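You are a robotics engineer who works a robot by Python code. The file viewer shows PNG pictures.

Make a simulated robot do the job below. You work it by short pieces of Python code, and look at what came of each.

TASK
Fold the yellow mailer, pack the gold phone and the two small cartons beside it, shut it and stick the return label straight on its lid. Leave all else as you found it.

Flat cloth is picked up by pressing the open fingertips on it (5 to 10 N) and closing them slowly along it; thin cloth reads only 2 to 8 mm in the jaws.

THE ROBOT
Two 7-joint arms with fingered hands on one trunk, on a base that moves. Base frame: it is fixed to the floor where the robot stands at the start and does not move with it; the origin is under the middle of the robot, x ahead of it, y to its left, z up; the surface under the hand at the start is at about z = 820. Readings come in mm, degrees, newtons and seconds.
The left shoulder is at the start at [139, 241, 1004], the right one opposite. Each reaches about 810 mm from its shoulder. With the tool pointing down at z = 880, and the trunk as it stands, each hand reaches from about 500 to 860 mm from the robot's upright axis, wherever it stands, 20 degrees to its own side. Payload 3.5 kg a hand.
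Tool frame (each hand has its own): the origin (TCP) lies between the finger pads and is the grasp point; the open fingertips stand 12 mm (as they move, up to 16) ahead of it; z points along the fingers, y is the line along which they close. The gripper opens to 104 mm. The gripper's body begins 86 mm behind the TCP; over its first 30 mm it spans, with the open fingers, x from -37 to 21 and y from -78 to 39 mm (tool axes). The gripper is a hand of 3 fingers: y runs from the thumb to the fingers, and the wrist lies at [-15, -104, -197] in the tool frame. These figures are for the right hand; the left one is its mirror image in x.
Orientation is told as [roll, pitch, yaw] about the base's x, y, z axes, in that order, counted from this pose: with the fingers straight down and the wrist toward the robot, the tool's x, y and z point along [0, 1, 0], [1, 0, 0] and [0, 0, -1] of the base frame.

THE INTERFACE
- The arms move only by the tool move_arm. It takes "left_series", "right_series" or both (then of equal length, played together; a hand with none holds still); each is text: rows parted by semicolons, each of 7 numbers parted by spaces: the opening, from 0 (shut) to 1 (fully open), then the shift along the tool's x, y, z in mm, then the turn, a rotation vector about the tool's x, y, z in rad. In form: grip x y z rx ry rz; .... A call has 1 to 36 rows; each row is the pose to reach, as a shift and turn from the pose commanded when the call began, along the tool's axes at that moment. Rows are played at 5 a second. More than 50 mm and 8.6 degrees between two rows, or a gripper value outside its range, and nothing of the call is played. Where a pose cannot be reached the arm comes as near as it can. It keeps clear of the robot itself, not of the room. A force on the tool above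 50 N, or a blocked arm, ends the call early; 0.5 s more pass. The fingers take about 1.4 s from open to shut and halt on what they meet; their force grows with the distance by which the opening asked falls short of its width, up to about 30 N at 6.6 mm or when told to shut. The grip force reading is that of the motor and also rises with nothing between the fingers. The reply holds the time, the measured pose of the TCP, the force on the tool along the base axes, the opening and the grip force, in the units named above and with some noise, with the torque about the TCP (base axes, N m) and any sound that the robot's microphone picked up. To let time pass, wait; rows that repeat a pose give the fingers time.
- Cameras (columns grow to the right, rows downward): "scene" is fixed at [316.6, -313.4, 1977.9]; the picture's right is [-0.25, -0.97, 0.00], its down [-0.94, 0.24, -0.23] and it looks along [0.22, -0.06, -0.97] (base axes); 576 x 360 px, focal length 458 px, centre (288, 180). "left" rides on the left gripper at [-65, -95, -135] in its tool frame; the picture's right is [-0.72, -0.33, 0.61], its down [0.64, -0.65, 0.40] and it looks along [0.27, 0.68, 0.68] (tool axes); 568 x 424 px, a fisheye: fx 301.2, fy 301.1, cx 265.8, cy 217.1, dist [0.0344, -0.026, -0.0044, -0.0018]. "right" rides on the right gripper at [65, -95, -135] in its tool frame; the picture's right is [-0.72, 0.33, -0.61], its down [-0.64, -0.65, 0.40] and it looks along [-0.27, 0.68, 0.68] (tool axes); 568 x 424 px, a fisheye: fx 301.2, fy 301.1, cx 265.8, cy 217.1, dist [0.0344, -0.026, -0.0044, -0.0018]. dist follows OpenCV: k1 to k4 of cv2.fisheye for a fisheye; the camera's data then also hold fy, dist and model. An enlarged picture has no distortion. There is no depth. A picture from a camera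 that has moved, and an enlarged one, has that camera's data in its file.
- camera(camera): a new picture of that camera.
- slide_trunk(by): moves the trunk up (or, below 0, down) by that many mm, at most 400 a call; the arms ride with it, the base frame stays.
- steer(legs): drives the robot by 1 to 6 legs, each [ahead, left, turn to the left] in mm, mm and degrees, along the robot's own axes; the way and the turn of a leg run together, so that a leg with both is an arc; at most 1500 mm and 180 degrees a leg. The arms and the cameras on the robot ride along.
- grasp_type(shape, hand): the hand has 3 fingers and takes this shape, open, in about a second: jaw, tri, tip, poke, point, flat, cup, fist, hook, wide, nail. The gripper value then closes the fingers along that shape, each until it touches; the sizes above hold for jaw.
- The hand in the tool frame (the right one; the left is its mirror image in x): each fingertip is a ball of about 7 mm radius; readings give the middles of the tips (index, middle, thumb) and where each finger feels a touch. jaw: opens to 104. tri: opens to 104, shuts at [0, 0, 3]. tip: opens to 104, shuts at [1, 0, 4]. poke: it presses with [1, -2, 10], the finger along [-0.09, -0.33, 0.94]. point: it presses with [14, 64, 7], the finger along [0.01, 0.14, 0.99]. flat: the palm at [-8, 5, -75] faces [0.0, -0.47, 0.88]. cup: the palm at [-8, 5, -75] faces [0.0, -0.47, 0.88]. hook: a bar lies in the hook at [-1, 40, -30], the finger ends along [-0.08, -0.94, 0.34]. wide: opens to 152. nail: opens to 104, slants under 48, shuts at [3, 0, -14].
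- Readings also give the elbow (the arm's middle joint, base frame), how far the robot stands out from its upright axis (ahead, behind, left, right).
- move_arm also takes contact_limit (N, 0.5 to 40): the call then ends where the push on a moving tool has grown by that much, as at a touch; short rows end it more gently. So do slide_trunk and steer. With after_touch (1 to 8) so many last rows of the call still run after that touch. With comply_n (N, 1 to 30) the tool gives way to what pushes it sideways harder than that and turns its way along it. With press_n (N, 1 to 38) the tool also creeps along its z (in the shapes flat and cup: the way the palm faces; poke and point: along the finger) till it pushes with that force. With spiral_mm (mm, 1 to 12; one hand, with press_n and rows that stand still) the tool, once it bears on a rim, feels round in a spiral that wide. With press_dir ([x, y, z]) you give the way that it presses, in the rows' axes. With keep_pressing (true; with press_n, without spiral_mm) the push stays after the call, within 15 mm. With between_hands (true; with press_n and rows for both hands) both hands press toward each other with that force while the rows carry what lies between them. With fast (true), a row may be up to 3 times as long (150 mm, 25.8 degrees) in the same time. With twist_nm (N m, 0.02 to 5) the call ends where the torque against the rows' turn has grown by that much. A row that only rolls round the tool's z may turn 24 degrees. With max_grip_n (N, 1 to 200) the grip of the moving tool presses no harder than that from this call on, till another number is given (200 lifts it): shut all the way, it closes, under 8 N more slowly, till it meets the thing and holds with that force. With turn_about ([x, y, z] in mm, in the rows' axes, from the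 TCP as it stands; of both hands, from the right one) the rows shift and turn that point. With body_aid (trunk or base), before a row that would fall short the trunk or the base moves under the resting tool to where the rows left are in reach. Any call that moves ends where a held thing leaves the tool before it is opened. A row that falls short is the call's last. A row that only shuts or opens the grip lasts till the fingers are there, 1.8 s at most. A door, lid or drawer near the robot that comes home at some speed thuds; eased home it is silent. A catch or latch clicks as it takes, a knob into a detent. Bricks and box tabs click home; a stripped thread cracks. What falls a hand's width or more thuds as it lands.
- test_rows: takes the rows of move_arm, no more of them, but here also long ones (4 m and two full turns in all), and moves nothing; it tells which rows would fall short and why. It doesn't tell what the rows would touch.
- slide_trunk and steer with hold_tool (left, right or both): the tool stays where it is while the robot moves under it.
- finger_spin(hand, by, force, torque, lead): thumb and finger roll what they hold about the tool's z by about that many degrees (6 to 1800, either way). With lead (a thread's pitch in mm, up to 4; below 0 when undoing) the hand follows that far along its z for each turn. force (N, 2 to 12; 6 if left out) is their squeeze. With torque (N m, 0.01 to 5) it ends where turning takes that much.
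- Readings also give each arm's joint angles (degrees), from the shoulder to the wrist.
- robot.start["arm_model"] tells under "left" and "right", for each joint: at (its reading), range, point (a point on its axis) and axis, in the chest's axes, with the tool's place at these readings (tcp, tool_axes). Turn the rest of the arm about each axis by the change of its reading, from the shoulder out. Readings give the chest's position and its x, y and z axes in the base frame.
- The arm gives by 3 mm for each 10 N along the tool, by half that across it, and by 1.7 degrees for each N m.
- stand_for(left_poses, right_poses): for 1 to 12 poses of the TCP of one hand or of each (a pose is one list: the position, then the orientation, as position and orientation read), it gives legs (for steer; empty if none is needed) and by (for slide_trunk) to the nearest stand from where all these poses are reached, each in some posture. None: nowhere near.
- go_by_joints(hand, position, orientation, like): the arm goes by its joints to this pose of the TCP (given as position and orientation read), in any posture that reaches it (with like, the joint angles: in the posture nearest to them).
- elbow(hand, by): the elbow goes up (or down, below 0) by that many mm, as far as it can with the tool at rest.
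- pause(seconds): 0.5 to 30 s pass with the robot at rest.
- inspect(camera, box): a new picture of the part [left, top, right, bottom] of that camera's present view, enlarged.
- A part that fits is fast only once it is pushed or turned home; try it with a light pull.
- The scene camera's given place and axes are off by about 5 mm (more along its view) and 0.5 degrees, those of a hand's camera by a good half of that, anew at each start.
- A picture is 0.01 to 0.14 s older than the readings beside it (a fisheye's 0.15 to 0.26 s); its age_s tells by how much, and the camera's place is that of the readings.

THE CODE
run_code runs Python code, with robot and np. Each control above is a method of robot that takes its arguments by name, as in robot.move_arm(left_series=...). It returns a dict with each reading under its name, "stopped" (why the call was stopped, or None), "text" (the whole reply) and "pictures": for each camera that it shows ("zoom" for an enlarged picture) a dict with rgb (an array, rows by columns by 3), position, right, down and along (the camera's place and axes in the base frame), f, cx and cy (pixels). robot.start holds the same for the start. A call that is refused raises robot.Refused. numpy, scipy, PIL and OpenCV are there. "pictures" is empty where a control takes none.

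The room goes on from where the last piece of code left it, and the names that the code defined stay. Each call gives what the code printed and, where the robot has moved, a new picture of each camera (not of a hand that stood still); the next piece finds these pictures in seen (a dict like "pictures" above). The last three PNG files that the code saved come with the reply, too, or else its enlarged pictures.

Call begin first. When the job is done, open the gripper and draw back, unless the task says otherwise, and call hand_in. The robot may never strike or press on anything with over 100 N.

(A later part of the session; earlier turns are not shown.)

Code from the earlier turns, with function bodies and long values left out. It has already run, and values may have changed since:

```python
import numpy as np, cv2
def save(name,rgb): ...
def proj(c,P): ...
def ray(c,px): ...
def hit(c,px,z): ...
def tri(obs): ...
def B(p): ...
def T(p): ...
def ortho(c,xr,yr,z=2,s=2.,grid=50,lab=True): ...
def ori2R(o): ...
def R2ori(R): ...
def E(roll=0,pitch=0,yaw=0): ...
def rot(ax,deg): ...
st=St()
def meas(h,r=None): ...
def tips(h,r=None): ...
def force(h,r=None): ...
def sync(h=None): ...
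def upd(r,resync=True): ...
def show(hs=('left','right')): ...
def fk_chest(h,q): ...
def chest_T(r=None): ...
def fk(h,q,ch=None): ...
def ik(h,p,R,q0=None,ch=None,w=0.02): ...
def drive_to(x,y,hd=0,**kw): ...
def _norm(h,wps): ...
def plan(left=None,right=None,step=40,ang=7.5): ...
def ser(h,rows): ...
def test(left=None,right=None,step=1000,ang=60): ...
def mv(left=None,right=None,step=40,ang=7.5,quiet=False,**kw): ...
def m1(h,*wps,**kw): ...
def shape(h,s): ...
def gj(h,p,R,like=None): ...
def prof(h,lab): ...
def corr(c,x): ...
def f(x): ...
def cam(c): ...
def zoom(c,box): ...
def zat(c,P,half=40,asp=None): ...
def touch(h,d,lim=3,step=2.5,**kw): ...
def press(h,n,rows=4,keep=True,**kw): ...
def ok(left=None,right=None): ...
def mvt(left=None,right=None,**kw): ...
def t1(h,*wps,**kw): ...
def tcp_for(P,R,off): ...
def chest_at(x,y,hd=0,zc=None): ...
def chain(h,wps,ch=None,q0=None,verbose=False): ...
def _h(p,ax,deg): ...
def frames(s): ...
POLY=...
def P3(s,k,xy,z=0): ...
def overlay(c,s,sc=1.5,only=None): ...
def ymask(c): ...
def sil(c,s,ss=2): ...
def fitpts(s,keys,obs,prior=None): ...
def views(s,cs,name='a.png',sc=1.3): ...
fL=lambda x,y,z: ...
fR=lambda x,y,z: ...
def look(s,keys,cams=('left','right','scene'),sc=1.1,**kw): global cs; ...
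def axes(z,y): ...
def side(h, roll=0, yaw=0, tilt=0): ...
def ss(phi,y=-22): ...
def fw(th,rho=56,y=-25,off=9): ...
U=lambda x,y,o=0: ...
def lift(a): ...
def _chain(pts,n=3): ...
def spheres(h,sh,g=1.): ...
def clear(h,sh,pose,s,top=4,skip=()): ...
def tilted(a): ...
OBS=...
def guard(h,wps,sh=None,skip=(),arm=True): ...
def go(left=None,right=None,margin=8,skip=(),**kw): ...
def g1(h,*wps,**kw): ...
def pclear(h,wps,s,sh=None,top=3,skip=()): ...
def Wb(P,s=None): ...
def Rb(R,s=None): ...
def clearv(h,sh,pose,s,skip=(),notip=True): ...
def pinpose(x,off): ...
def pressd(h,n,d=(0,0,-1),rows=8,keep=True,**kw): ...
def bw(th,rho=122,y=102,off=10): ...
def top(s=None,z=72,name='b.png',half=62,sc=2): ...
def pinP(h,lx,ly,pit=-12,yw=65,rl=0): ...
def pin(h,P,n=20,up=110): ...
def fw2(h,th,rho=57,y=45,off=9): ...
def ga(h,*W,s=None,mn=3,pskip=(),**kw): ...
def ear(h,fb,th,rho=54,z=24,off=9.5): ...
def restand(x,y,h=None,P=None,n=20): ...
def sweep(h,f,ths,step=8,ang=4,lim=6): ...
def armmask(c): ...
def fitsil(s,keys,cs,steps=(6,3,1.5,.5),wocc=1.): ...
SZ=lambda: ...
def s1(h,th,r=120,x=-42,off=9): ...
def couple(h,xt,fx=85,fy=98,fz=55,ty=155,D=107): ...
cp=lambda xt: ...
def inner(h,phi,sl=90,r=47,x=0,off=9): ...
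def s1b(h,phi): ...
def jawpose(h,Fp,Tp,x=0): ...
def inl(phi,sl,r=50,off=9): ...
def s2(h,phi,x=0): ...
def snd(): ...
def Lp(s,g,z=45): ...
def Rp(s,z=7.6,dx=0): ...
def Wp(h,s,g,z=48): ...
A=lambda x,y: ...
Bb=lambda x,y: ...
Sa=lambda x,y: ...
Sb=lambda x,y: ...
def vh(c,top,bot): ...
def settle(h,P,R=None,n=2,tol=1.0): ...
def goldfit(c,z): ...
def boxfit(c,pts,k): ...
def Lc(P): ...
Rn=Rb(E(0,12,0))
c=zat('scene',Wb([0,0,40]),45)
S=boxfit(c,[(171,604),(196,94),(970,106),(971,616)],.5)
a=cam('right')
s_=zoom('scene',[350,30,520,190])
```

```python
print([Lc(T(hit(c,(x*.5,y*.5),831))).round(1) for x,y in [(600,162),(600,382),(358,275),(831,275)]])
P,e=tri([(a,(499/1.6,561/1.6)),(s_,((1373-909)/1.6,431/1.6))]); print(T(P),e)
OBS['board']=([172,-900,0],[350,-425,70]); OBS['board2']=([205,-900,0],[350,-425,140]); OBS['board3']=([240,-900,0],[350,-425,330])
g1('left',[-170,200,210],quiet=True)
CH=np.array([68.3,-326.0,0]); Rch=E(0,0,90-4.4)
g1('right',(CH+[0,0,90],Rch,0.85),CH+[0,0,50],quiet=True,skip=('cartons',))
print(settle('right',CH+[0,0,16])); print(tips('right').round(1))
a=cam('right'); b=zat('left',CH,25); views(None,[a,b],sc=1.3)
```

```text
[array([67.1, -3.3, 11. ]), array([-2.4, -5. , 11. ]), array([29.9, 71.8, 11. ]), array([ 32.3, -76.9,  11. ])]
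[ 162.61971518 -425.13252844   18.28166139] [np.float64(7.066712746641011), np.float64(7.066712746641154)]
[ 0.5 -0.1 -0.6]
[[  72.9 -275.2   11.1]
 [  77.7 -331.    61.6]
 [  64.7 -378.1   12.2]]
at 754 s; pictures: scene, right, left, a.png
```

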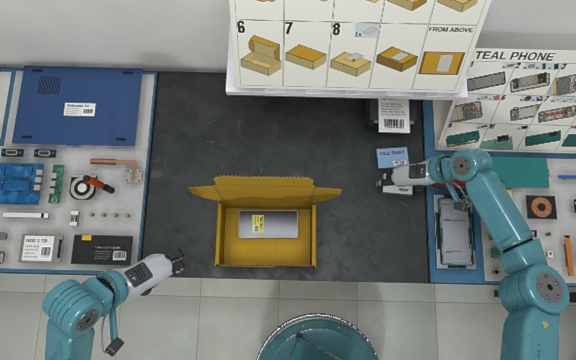

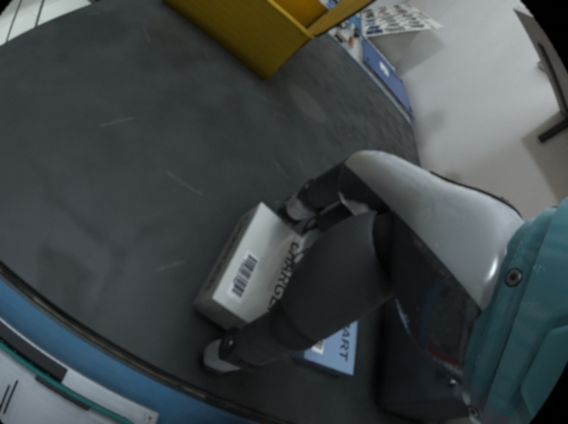

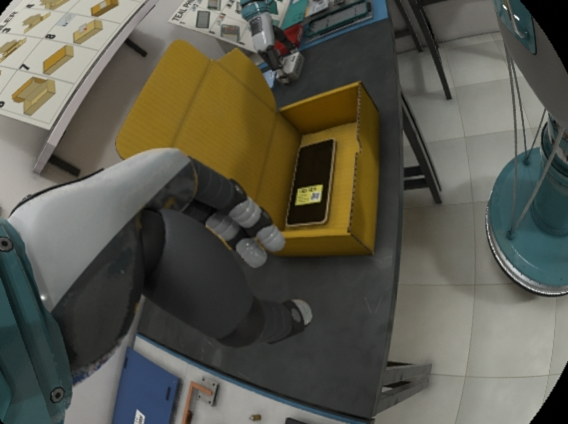

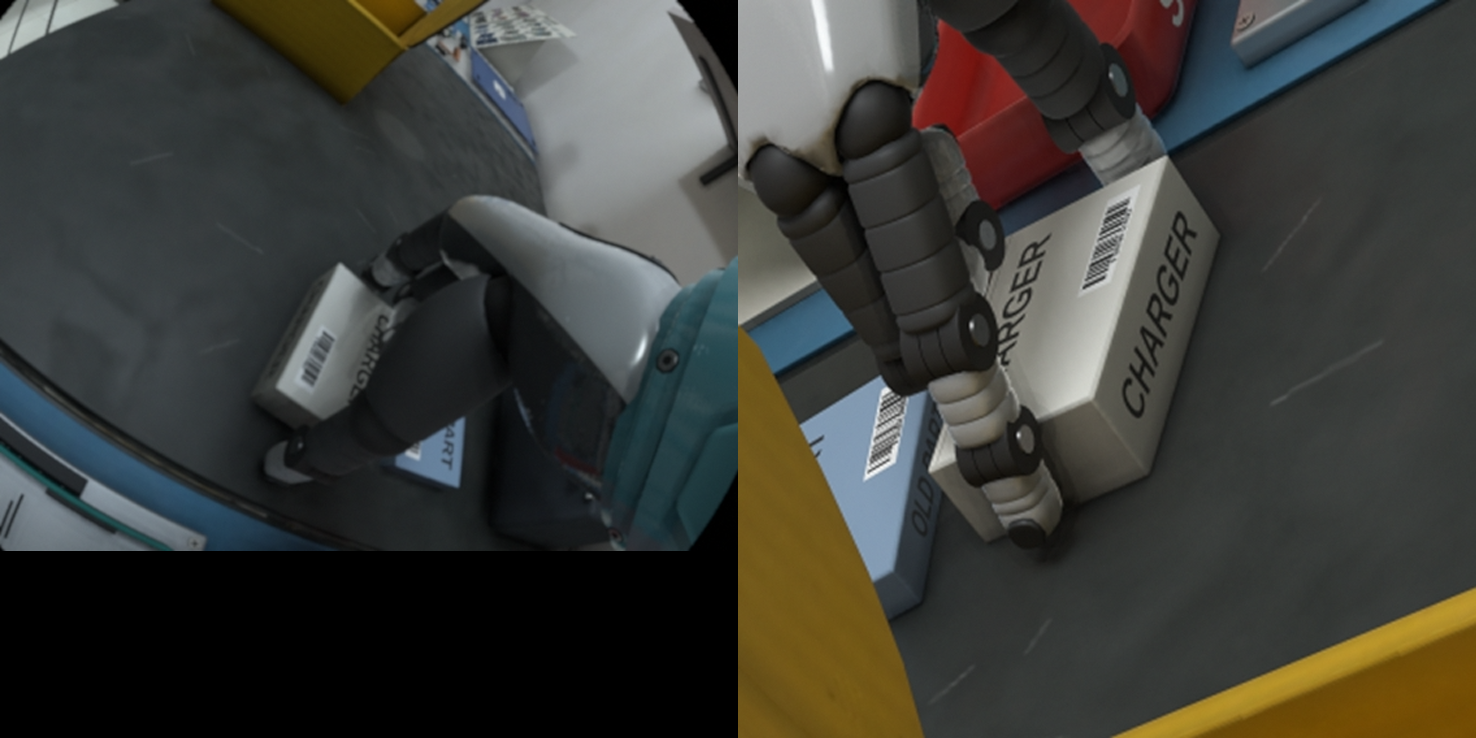

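```python
g1('left',[-190,270,220],quiet=True)
m1('right',st.cmd['right'][0]+[0,0,4],quiet=True)
m1('right',(None,None,0.),None,None,max_grip_n=9)
p=meas('right')[0]; m1('right',p+[0,0,12],None,None,step=4); print(st.last.get('right_mean force'),st.last['right_fingertips'])
Rp_=Rb(E(0,0,90))
W=[p+[-20,0,40],([-95,-260,110],Rp_),Wb([-31,45,112])]
print(pclear('right',W+[Wb([-31,48,23])],S,top=4))
t1('right',*W,Wb([-31,47,75]),None,step=14,ang=4)
a=cam('right'); b=cam('left'); c=zat('scene',Wb([0,0,40]),45); views(None,[a,b,c],sc=1.1)
```

```text
right p [  68.5 -326.9   19.8] ori [ 0.   0.  85.7] F [ 1.2 -0.2 -0.2] open 69.0 gf 9.0 tip q [ 78  25 -74  51 106 -68 -71] elb [-186. -515.  259.]
  >> None ['right_touch: [[-0.2, 35.4, 4.2], -, [-0.5, -37.4, 2.8]]']
right p [  67.7 -326.8   32. ] ori [ 0.   0.  85.7] F [ 0.3  0.8 -0.9] open 69.0 gf 9.0 tip q [ 79  26 -74  53 106 -68 -69] elb [-188. -523.  264.]
  >> None ['right_touch: [[0.2, 35.9, 4.5], -, [0.0, -37.1, 2.8]]']
[-0.38, 0.3, -0.66] [[0.5, 40.5, 4.2], [-8.6, -1.7, -58.5], [-0.2, -42.8, 3.1]]
[('index/floor', (8.0, '42/42')), ('thumb/floor', (9.0, '42/42')), ('index/table', (12.0, '42/42')), ('thumb/table', (12.0, '42/42'))]
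right p [-100.9   48.5   74.6] ori [-0.3  0.  89.9] F [ 0.6  0.3 -0.8] open 69.8 gf 9.5 tip q [ 86 -13 -89  65  86 -52 -16] elb [-176. -321.  289.]
  >> None ['right_touch: [[-0.2, 35.6, 4.1], -, [-0.6, -38.5, 2.3]]']
at 768 s; pictures: scene, right, left, a.png
```

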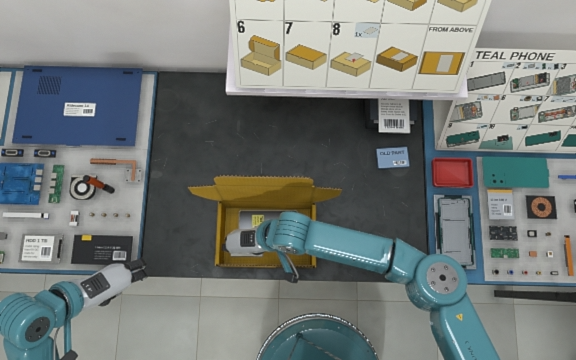

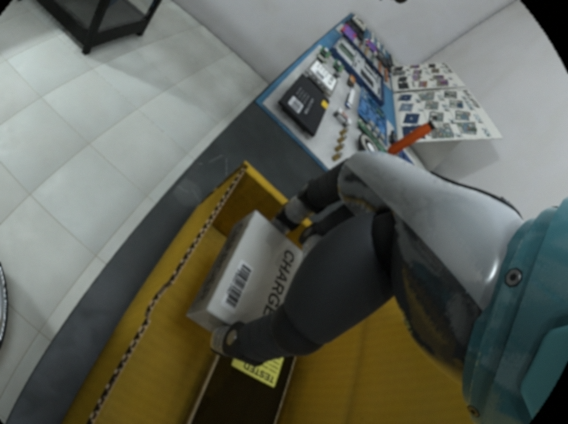

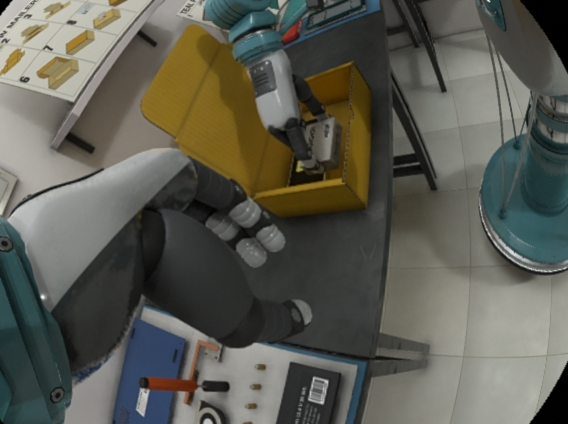

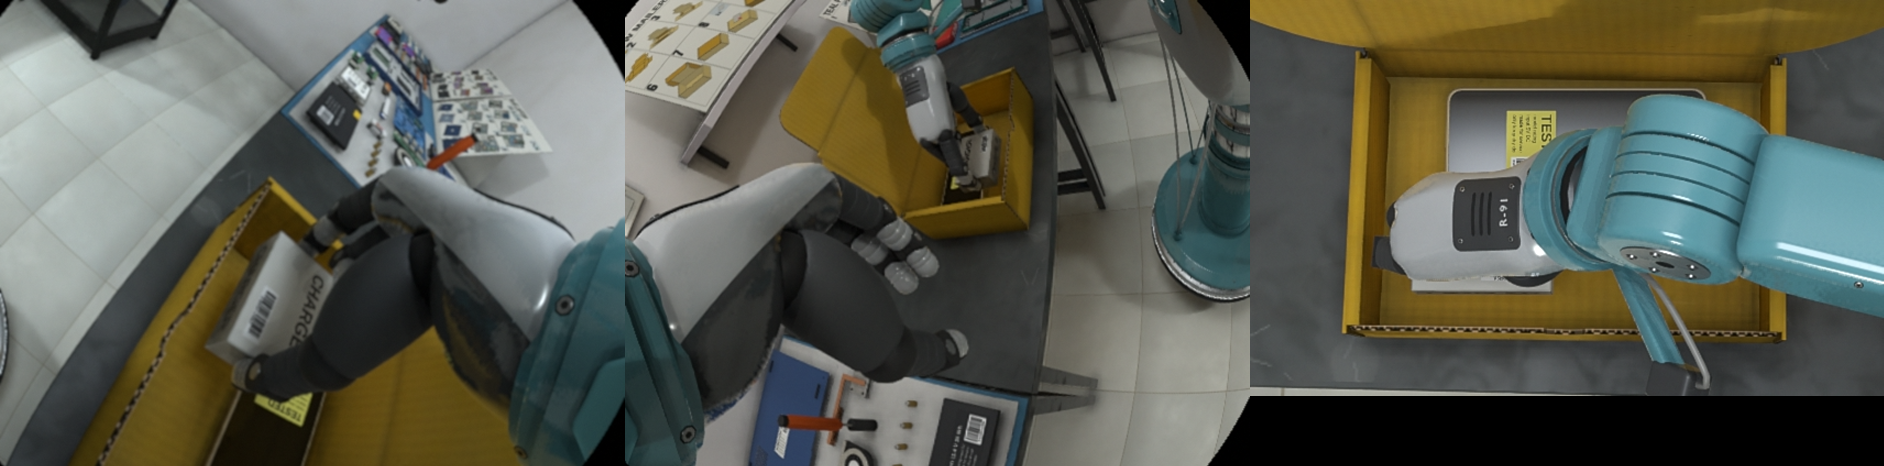

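```python
print([Lc(T(hit(c,((x-1250)/1.1,y/1.1),820+80))).round(1) for x,y in [(1412,289),(1550,290)]])
m1('right',Wb([-31.5,49,40]),step=8,quiet=True); print(settle('right',Wb([-31.5,50,29])),force('right'))
touch('right',[0,0,-10],lim=2.5,step=1.5)
m1('right',(None,None,0.73),None,None,quiet=True); print(snd(),st.last['right_opening'],force('right'))
p=meas('right')[0]; m1('right',p+[0,0,30],p+[0,-5,90],step=10,quiet=True)
g1('right',(None,None,1.),([-60,-250,150],E(0,0,70)),quiet=True)
c=zat('scene',Wb([0,0,40]),45); save('a.png',overlay(c,S,2))
```

```text
[array([-52.8,  80.7,  80. ]), array([-52.2,   7.8,  80. ])]
[ 0.6  1.  -0.6] [ 0.01729383  0.31575453 -1.9       ]
right p [-101.8   52.3   23.3] ori [-0.2  0.  89.9] F [ 0.5 -0.1  0.6] open 69.6 gf 9.2 tip q [ 79 -15 -91  59  84 -48 -21] elb [-186. -311.  261.]
  >> stopped in row 7 (right hand): the force on the tool changed by as much as was asked; the commanded pose now lies on the row's line, as far along as the tool got ['right_touch: [[-0.3, 36.2, 4.3], -, [0.2, -38.3, 2.6]]', "stopped in row 7 (right hand): the force on the tool changed by as much as was asked; the commanded pose now lies on the row's line, as far along as the tool got"]
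[] 75.1 [-0.54325367 -0.66698984  0.        ]
at 781 s; pictures: scene, right, a.png
```

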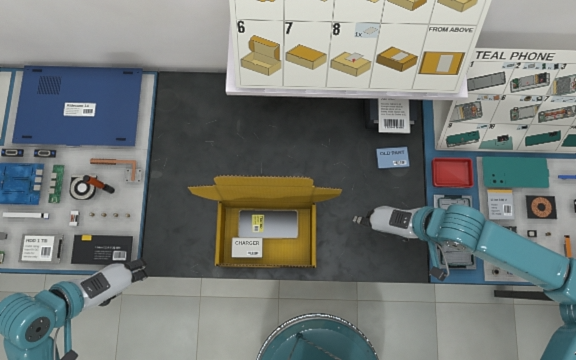

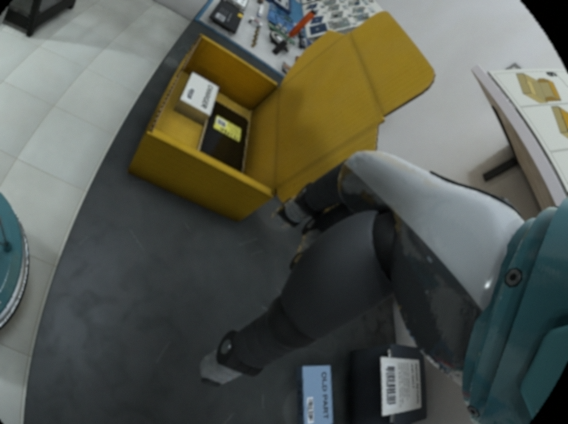

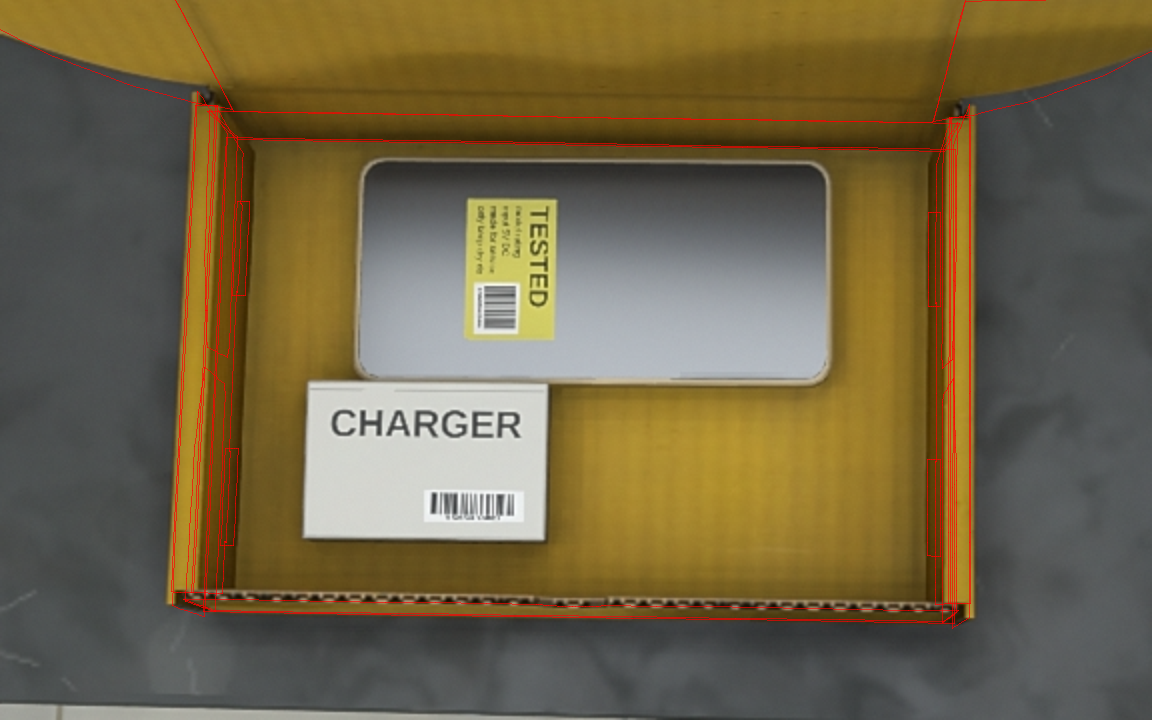

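```python
import inspect as _i, time
print(S)
print(POLY)
c=cam('scene')
save(c['rgb'],'sc') if False else None
```

```text
{'x': -70.1, 'y': 2.0, 'yaw': 0.2, 'F': 90.0, 'Bk': 93.0, 'FL': 90.0, 'FR': 90.0, 'BL': 90.0, 'BR': 90.0, 'SL': 90.0, 'SR': 90.0, 'IL': 180.0, 'IR': 180.0, 'lid': -6.2, 'WL': -8.2, 'WR': -8.0}
{'floor': [(-74.5, -116.5), (74.5, -116.5), (74.5, 116.5), (-74.5, 116.5)], 'F': [(-74.5, -113), (-146, -113), (-146, -10), (-139, -7), (-136, 0), (-139, 7), (-146, 10), (-146, 113), (-74.5, 113)], 'Bk': [(74.5, -113), (146, -113), (146, 113), (74.5, 113)], 'lid': [(146, -105), (290, -105), (290, 105), (146, 105)], 'tk': [(290, -101), (338, -101), (351, -96), (357, -82), (357, 82), (351, 96), (338, 101), (290, 101)], 'BL': [(77.5, 113), (77.5, 180), (81, 183), (128, 183), (141, 158), (144, 113)], 'FL': [(-77.5, 113), (-77.5, 180), (-81, 183), (-128, 183), (-141, 158), (-144, 113)], 'SL': [(-76, 116.5), (76, 116.5), (76, 188.5), (-76, 188.5)], 'TL': [(-72, 188.5), (72, 188.5), (72, 195), (-72, 195)], 'IL': [(-72, 195), (72, 195), (69, 264), (53, 264), (53, 267.5), (25, 267.5), (25, 264), (-25, 264), (-25, 267.5), (-53, 267.5), (-53, 264), (-69, 264)], 'WL': [(148, 105), (150, 117), (160, 135), (182, 154), (210, 167.5), (263, 167.5), (285, 105)], 'BR': [(77.5, -113), (77.5, -180), (81, -183), (128, -183), (141, -158), (144, -113)], 'FR': [(-77.5, -113), (-77.5, -180), (-81, -183), (-128, -183), (-141, -158), (-144, -113)], 'SR': [(-76, -116.5), (76, -116.5), (76, -188.5), (-76, -188.5)], 'TR': [(-72, -188.5), (72, -188.5), (72, -195), (-72, -195)], 'IR': [(-72, -195), (72, -195), (69, -264), (53, -264), (53, -267.5), (25, -267.5), (25, -264), (-25, -264), (-25, -267.5), (-53, -267.5), (-53, -264), (-69, -264)], 'WR': [(148, -105), (150, -117), (160, -135), (182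, -154), (210, -167.5), (263, -167.5), (285, -105)]}
at 781 s; pictures: none, as the robot has not moved
```

```python
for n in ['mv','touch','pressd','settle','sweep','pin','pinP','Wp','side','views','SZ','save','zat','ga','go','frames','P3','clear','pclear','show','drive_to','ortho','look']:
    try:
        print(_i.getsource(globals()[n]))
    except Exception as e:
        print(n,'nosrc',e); 
show()
views(S,[cam('scene'),cam('right'),cam('left')],'a.png',1.1)
```

```text
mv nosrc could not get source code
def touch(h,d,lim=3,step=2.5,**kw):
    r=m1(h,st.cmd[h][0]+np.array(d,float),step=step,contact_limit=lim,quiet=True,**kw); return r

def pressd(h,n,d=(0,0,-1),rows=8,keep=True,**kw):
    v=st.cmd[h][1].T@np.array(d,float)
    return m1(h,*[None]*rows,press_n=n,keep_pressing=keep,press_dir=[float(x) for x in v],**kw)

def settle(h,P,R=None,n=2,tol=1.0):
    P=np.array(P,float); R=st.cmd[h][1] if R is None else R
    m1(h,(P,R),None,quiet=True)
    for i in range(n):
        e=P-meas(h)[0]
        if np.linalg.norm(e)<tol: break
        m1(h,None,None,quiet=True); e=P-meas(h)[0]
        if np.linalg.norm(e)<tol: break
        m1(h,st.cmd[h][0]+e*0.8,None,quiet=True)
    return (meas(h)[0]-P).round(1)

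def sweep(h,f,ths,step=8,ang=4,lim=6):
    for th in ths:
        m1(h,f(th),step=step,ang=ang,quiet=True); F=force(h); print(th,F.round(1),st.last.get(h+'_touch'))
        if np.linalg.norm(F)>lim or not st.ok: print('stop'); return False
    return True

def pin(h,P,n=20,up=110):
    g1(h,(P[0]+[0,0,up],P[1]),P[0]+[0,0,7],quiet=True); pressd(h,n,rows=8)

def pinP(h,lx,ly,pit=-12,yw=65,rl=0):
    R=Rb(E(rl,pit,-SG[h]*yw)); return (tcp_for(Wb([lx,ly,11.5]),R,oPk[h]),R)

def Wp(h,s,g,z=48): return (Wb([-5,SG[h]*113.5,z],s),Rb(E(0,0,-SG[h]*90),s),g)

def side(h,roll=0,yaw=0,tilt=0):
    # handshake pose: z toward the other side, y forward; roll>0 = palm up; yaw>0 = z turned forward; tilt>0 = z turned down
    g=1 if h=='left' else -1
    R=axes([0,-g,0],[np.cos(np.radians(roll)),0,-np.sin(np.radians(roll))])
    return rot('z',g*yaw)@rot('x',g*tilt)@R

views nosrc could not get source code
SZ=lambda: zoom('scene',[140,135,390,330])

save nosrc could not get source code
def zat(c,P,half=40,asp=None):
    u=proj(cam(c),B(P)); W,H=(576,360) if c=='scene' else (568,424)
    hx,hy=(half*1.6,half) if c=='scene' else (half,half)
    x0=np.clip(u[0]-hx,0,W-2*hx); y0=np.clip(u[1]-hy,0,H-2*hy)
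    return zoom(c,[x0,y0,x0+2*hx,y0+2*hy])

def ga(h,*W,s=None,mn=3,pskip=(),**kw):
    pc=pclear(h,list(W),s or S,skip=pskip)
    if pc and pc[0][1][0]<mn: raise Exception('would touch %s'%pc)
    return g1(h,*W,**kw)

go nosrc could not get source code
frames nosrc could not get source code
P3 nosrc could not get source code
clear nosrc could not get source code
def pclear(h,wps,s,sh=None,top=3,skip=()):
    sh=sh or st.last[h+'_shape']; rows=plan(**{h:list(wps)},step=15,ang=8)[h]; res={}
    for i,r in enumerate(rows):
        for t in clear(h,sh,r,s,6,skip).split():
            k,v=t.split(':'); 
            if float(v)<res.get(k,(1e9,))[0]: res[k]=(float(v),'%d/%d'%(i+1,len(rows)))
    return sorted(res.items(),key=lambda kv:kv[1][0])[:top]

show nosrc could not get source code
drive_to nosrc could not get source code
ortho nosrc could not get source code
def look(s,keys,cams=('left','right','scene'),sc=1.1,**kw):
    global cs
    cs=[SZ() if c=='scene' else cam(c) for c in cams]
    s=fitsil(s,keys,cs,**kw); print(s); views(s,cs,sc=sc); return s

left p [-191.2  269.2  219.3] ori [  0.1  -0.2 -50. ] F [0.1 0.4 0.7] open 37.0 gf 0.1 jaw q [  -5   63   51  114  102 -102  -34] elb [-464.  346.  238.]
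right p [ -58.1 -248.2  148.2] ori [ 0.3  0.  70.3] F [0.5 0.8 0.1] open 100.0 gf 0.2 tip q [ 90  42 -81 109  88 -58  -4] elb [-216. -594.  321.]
at 781 s; pictures: a.png
```

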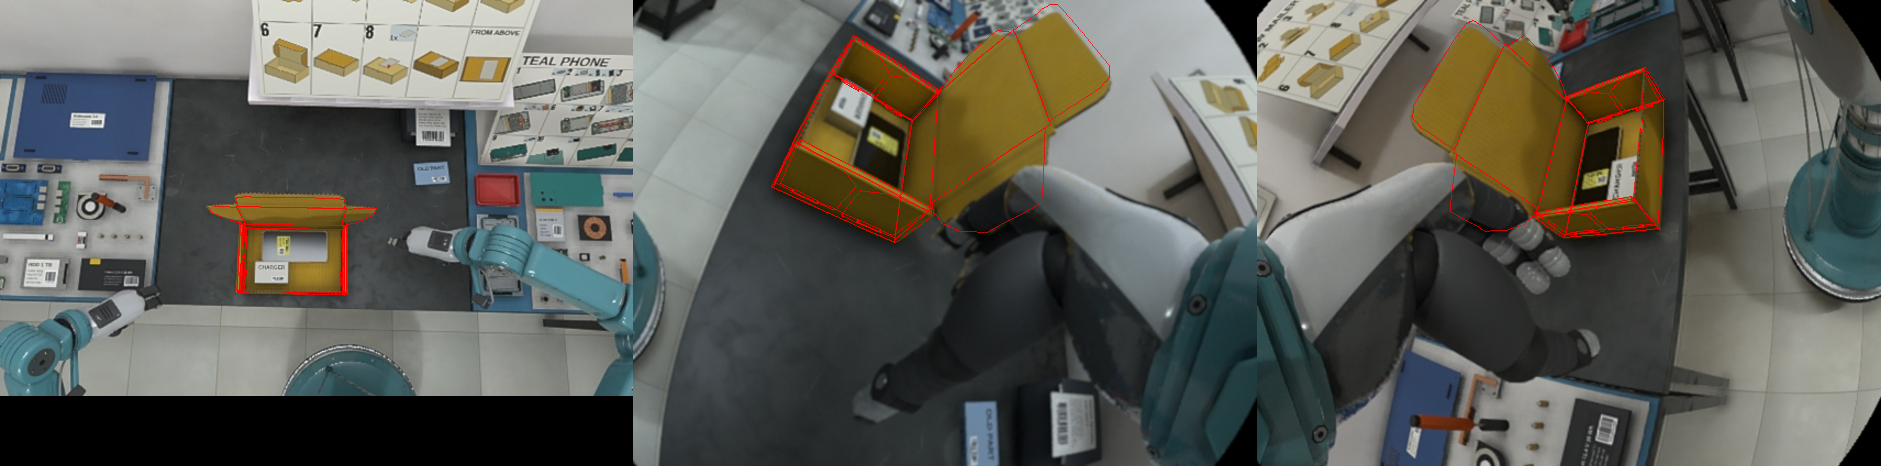

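```python
a=zat('scene',[160,-320,10],35)
b=zat('scene',[-70,0,10],50)
from PIL import Image
def cat(ims,name):
    h=max(i.shape[0] for i in ims); W=sum(i.shape[1] for i in ims)
    o=np.zeros((h,W,3),np.uint8); x=0
    for i in ims: o[:i.shape[0],x:x+i.shape[1]]=i; x+=i.shape[1]
    Image.fromarray(o).save(name)
cat([a['rgb'],b['rgb']],'a.png'); print(a['rgb'].shape)
print(OBS)
print(tips('right'))
print(st.last['text'])
```

```text
(360, 576, 3)
{'screwdriver': ([28, 399, 0], [50, 421, 154]), 'shelf': ([145, -420, 315], [400, 100, 800]), 'printer': ([200, -400, 0], [350, -252, 100]), 'wall': ([352, -2000, 0], [500, 2000, 2000]), 'board': ([172, -900, 0], [350, -425, 70]), 'ltray': ([-176, 312, 0], [350, 900, 32]), 'rtray': ([-176, -900, 0], [350, -405, 30]), 'cartons': ([42, -375, 0], [175, -280, 32]), 'board2': ([205, -900, 0], [350, -425, 140]), 'board3': ([240, -900, 0], [350, -425, 330])}
[[ -39.09516209 -196.48484787  145.29742177]
 [ -50.79633925 -254.85692224  195.05275703]
 [ -78.44129873 -304.01514126  146.2015982 ]]
time_s: 781.3
left_position: [385.2, -8.5, 1039.3]
left_orientation: [0.1, -0.2, -65.3]
left_contact_force: [0.2, 0.4, 0.7]
left_ft_torque: [-0.01, -0.01, -0.04]
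left_opening: 37.0
left_finger_force: 0.1
left_shape: jaw
left_fingertips: [[-5.8, 24.6, 3.7], [10.4, 25.9, 4.1], [0.7, -25.6, 2.5]]
left_joint angles: [-5.4, 63.3, 51.2, 114.4, 102.4, -101.8, -33.7]
left_elbow: [142.7, 137.4, 1058.1]
right_position: [377.0, -542.7, 968.2]
right_orientation: [0.3, 0.0, 55.0]
right_contact_force: [0.7, 0.6, 0.1]
right_ft_torque: [0.03, -0.01, 0.01]
right_opening: 100.0
right_finger_force: 0.2
right_shape: tip
right_fingertips: [[-0.5, 55.1, 2.9], [-8.9, -3.8, -46.9], [0.3, -59.4, 2.0]]
right_joint angles: [90.3, 42.0, -81.0, 109.4, 88.2, -58.3, -4.5]
right_elbow: [133.5, -834.5, 1141.0]
right joints allow a turn about the tool's z of: [170.0, -160.0]
trunk travel left (down, up): [-272.0, 482.0]
robot x, y, heading: [-57.0, -345.6, -15.7]
stands out: [509.0, 240.0, 599.0, 486.0]
chest position: [-4.7, -360.0, 1177.6]
chest axes: [[0.9522, -0.2655, -0.1513], [0.2686, 0.9633, -0.0002], [0.1458, -0.0404, 0.9885]]
at 781 s; pictures: a.png
```

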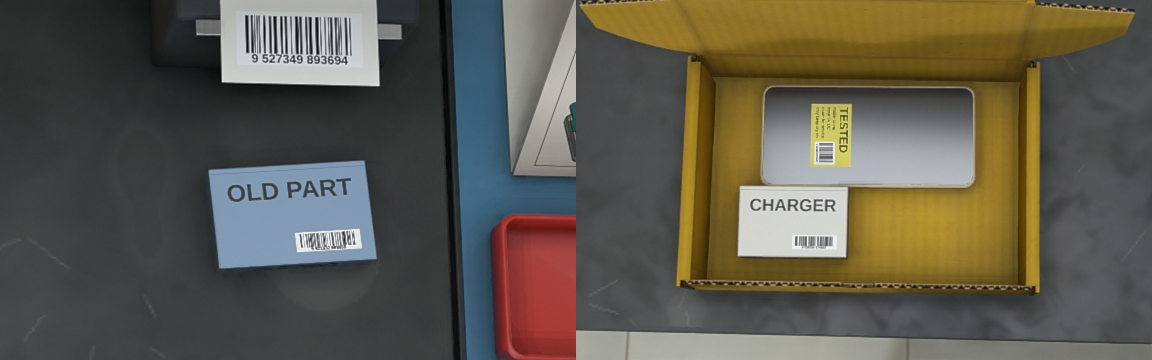

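```python
for z in (13,):
    P=np.array([T(hit(a,p,820+z)) for p in [(208,170),(365,160),(377,259),(219,269)]]); print(P.round(1),P.mean(0))
print('charger',np.array([Lc(T(hit(b,(p[0]-576,p[1]),820+29))) for p in [(740,186),(848,187),(846,258),(738,257)]]).round(1))
print('phone',np.array([Lc(T(hit(b,(p[0]-576,p[1]),820+11))) for p in [(762,86),(975,87),(975,187),(761,185)]]).round(1))
print('top',np.array([Lc(T(hit(b,(p[0]-576,p[1]),820+77))) for p in [(678,289),(688,57),(1040,61),(1040,292)]]).round(1))
Rc=E(0,0,94.6)
print(ok(right=[((141.5,-320,150),Rc,0.9),(141.5,-320,10)]))
print(guard('right',[((141.5,-320,120),Rc,0.9),(141.5,-320,10)],skip=('cartons',)))
```

```text
[[ 164.4 -278.    13. ]
 [ 171.5 -358.5   13. ]
 [ 119.3 -362.4   13. ]
 [ 112.3 -282.2   13. ]] [ 141.86795589 -320.28026305   13.        ]
charger [[ -5.5  84.   29. ]
 [ -5.1  10.3  29. ]
 [-53.   10.4  29. ]
 [-53.4  83.4  29. ]]
phone [[ 66.8  73.5  11. ]
 [ 68.5 -76.4  11. ]
 [ -1.8 -77.1  11. ]
 [ -2.7  71.5  11. ]]
top [[ -77.4  115.9   77. ]
 [  74.5  116.9   77. ]
 [  75.7 -117.5   77. ]
 [ -75.8 -117.5   77. ]]
Traceback (most recent call last):
  File "code116", line 7, in <module>
    print(ok(right=[((141.5,-320,150),Rc,0.9),(141.5,-320,10)]))
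          ~~^^^^^^^^^^^^^^^^^^^^^^^^^^^^^^^^^^^^^^^^^^^^^^^^^^^
  File "code18", line 6, in ok
    t=test(left,right);
ValueError: matmul: Input operand 1 does not have enough dimensions (has 0, gufunc core with signature (n?,k),(k,m?)->(n?,m?) requires 1)
at 781 s; pictures: none, as the robot has not moved
```

```python
Rc=E(0,0,94.8)
W=[([20,-300,130],E(0,0,85),0.9),([141.8,-320.2,90],Rc,0.9),[141.8,-320.2,10]]
print(ok(right=W))
print(guard('right',W,skip=('cartons',)))
print(pclear('right',W,S))
```

```text
right hand would fall short: row 2, 3 (row 2: the arm is stretched; short by 41.0 mm and 3.0 degrees; the last pose is in reach with the trunk moved by -250.0 mm; with body_aid the robot looks for a place from which the rows are in reach)
False
[((-27, 'wrist', 7), 'shelf'), ((23, 'thumb', 11), 'rtray')]
[('wrist/shelf', (-26.0, '14/22')), ('index/table', (-1.0, '22/22')), ('thumb/table', (0.0, '22/22'))]
at 781 s; pictures: scene
```

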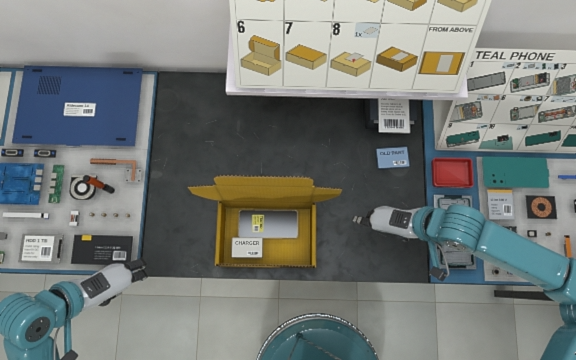

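```python
r=drive_to(-470,-190,hold_tool='both'); show()
W=[([20,-300,70],E(0,0,85),0.9),([70,-320.2,45],Rc,0.9),([141.8,-320.2,40],Rc,0.9),[141.8,-320.2,10]]
print(ok(right=W))
print(guard('right',W,skip=('cartons',)))
print(pclear('right',W,S,top=6))
```

```text
robot at [-470. -191.    0.] -0.3 None
left p [-191.6  269.   219.9] ori [  0.1  -0.2 -50. ] F [-0.4  0.4  0.3] open 37.0 gf 0.1 jaw q [  -9   55   65  118  104 -114  -35] elb [-427.  311.  206.]
right p [ -58.7 -248.   148.7] ori [ 0.2  0.1 70.4] F [-0.4 -0.3  0.6] open 100.0 gf 0.0 tip q [ 91  44 -83 123  80 -58  10] elb [-162. -620.  325.]
True
[((23, 'thumb', 10), 'rtray'), ((23, 'wrist', 10), 'board2')]
[('index/table', (-1.0, '20/20')), ('thumb/table', (0.0, '20/20')), ('wrist/shelf', (28.0, '16/20')), ('middle/table', (31.0, '20/20')), ('index/WR', (52.0, '3/20')), ('middle/WR', (66.0, '2/20'))]
at 783 s; pictures: scene
```

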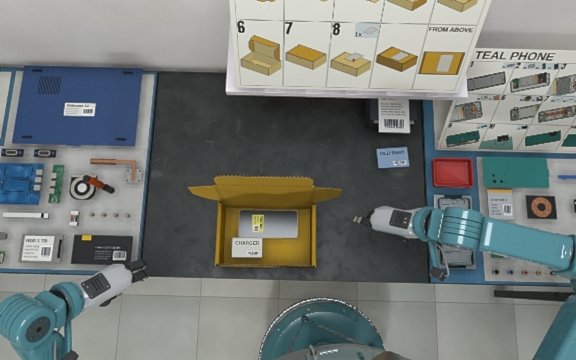

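```python
g1('right',*W[:2],skip=('cartons',),quiet=True)
g1('right',W[2],skip=('cartons',),step=20,contact_limit=5,quiet=True)
print(settle('right',[141.8,-320.2,32],Rc)); show(('right',))
print(tips('right').round(1))
c=cam('right'); 
import cv2
def mark(c,Ps,sc=1.5,col=(255,0,0)):
    im=cv2.resize(np.ascontiguousarray(c['rgb']),None,fx=sc,fy=sc,interpolation=cv2.INTER_CUBIC)
    for P in Ps:
        u=np.array(proj(c,B(P)),float); u=(u+0.5)*sc-0.5
        cv2.circle(im,(int(round(u[0])),int(round(u[1]))),3,col,1)
    return im
Pc=[[164.4,-278,13],[171.5,-358.5,13],[119.3,-362.4,13],[112.3,-282.2,13]]
cat([mark(c,Pc+list(tips('right'))),mark(zat('scene',[141,-330,10],50),Pc)],'a.png')
```

```text
[-0.4 -0.7  0.4]
right p [ 141.4 -320.9   32.4] ori [ 0.   0.1 94.6] F [-0.7  0.3  0. ] open 93.1 gf 0.0 tip q [ 82  12 -75  28 110 -77 -87] elb [-108. -466.  280.]
[[ 136.9 -267.8   27.8]
 [ 150.6 -323.9   79.3]
 [ 146.  -375.3   28.6]]
at 790 s; pictures: scene, right, a.png
```

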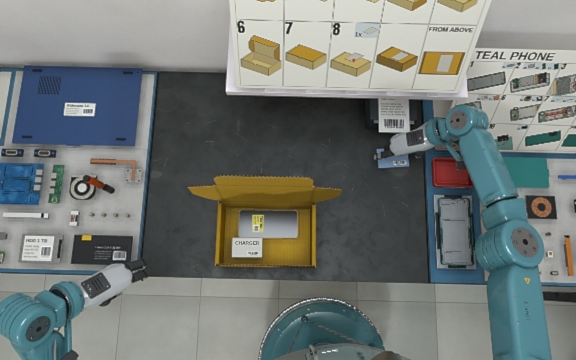

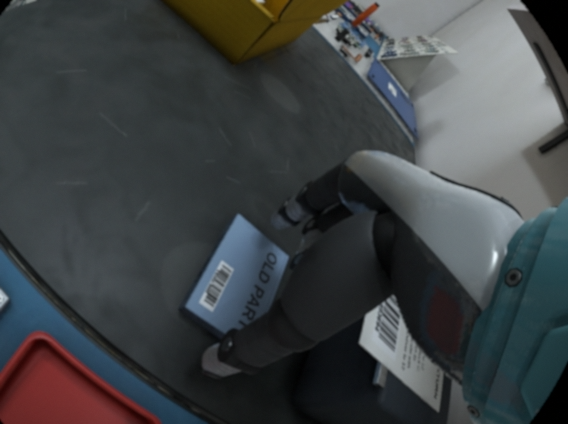

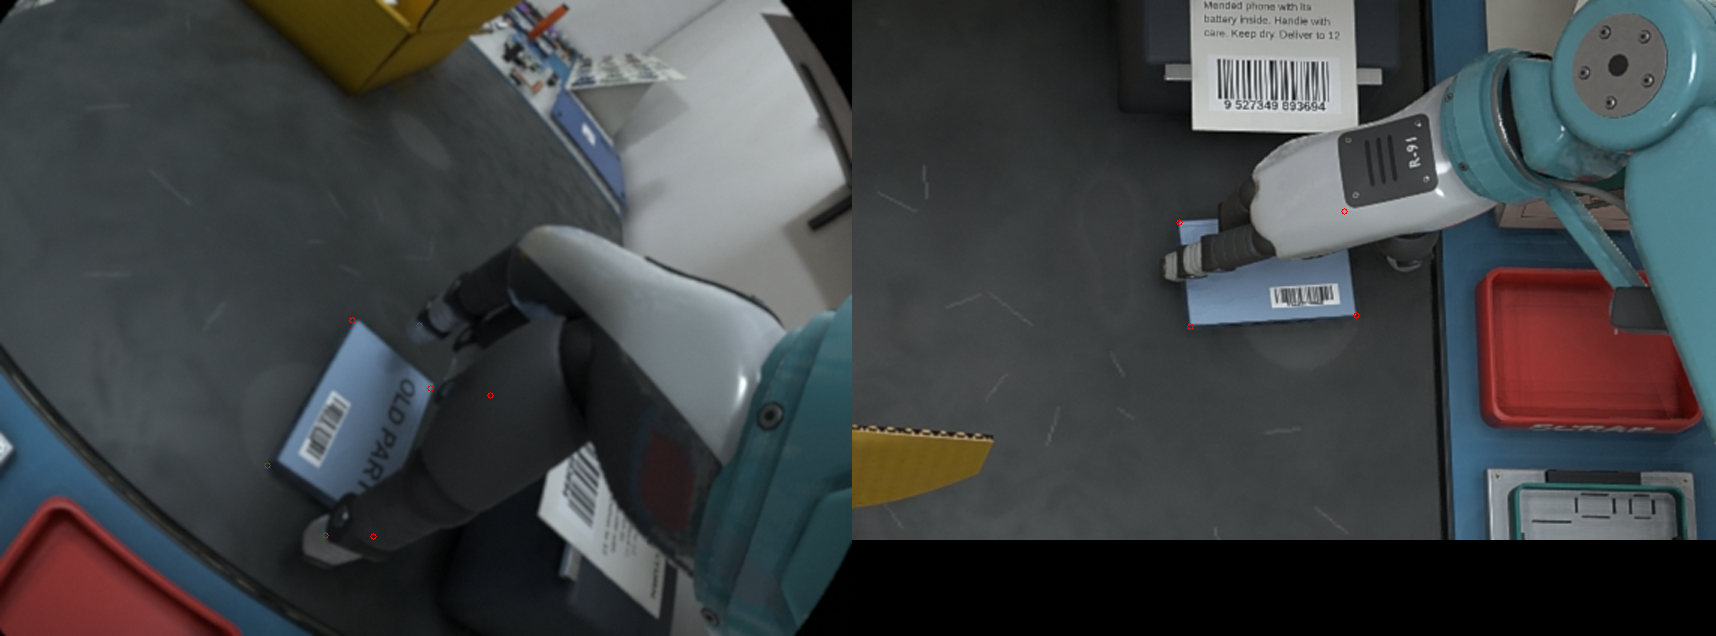

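```python
m1('right',st.cmd['right'][0]+[0,1.2,-14],step=8,contact_limit=3,quiet=True)
r=touch('right',[0,0,-12],lim=2,step=2); print(r['stopped']); show(('right',))
print(tips('right').round(1))
c1=cam('right')
p=st.cmd['right'][0].copy()
m1('right',(p,Rc,0.80),(p,Rc,0.72),(p,Rc,0.6),None,None,None,None,press_n=4,max_grip_n=9)
sync('right'); print(tips('right').round(1))
cat([mark(c1,Pc),mark(cam('right'),Pc)],'a.png')
```

```text
right p [ 141.8 -319.7    9. ] ori [ 0.1  0.1 94.6] F [-0.1 -0.1  1.7] open 93.9 gf 0.1 tip q [ 82   6 -75  14 110 -78 -95] elb [-105. -434.  277.]
  >> stopped in row 6 (right hand): the force on the tool changed by as much as was asked; the commanded pose now lies on the row's line, as far along as the tool got ['right_touch: [[0.1, 53.8, 10.3], -, [0.0, -55.5, 10.7]]', "stopped in row 6 (right hand): the force on the tool changed by as much as was asked; the commanded pose now lies on the row's line, as far along as the tool got"]
stopped in row 6 (right hand): the force on the tool changed by as much as was asked; the commanded pose now lies on the row's line, as far along as the tool got
right p [ 141.8 -319.7    9. ] ori [ 0.1  0.1 94.6] F [-0.1 -0.1  1.7] open 93.9 gf 0.1 tip q [ 82   6 -75  14 110 -78 -95] elb [-105. -434.  277.]
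  >> stopped in row 6 (right hand): the force on the tool changed by as much as was asked; the commanded pose now lies on the row's line, as far along as the tool got ['right_touch: [[0.1, 53.8, 10.3], -, [0.0, -55.5, 10.7]]', "stopped in row 6 (right hand): the force on the tool changed by as much as was asked; the commanded pose now lies on the row's line, as far along as the tool got"]
[[ 136.9 -265.6    4.5]
 [ 151.1 -322.7   55.9]
 [ 146.4 -374.1    5.2]]
right p [ 141.4 -319.2   10.7] ori [-0.2 -0.2 94.7] F [-0.2  0.8  2.9] open 79.1 gf 9.2 tip q [ 82   5 -74  13 111 -78 -96] elb [-107. -432.  278.]
  >> None ['right_touch: [[0.7, 39.1, 5.1], -, [0.7, -43.6, 2.8]]']
[[ 137.3 -276.5    6.5]
 [ 150.8 -322.    68.1]
 [ 145.6 -366.5    6.1]]
at 795 s; pictures: scene, right, a.png
```

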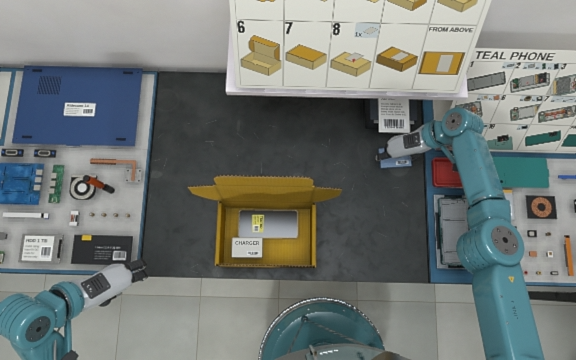

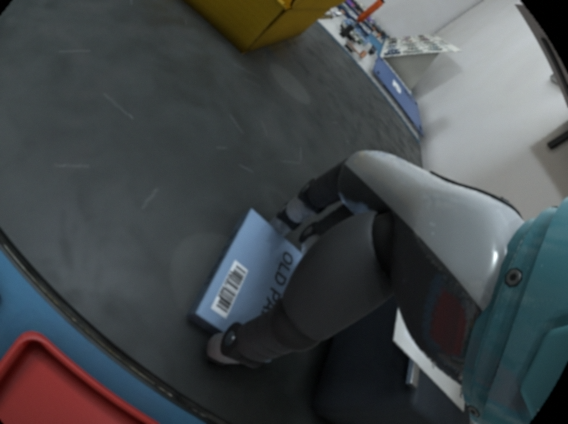

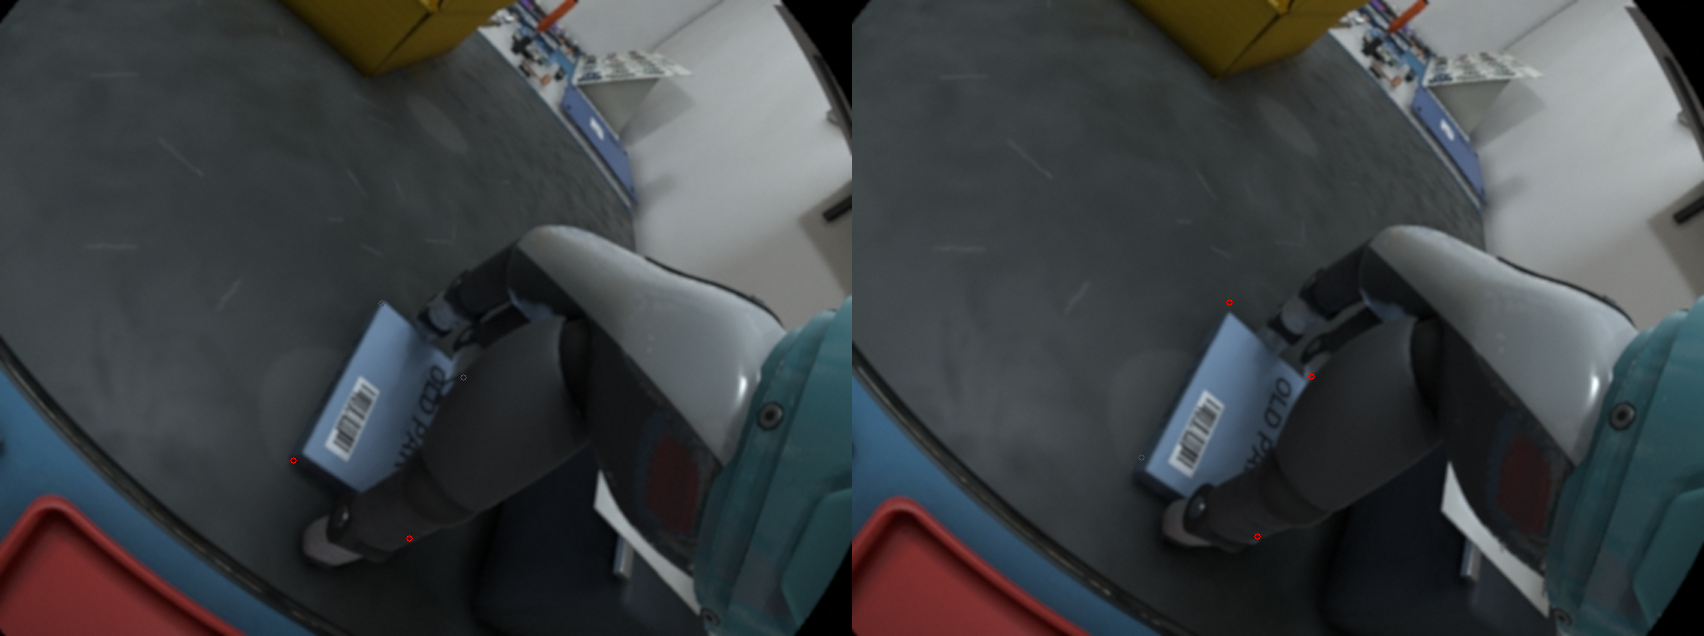

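```python
m1('right',st.cmd['right'][0]+[0,0,8],step=3,quiet=True)
m1('right',st.cmd['right'][0]+[-10,0,18],None,None,step=6); snd()
print(tips('right').round(1))
cat([mark(cam('right'),[]),mark(zat('scene',[141,-330,10],50),Pc)],'a.png')
```

```text
right p [ 133.  -320.3   35.4] ori [-0.1 -0.1 94.6] F [ 0.1  0.2 -0.9] open 78.7 gf 9.1 tip q [ 81  16 -72  38 107 -76 -82] elb [-112. -494.  274.]
  >> None ['right_touch: [[0.1, 38.1, 3.4], -, [0.4, -42.5, 2.6]]']
[[ 129.  -277.7   31.2]
 [ 142.2 -323.1   94.8]
 [ 137.1 -368.2   31.8]]
at 798 s; pictures: scene, right, a.png
```

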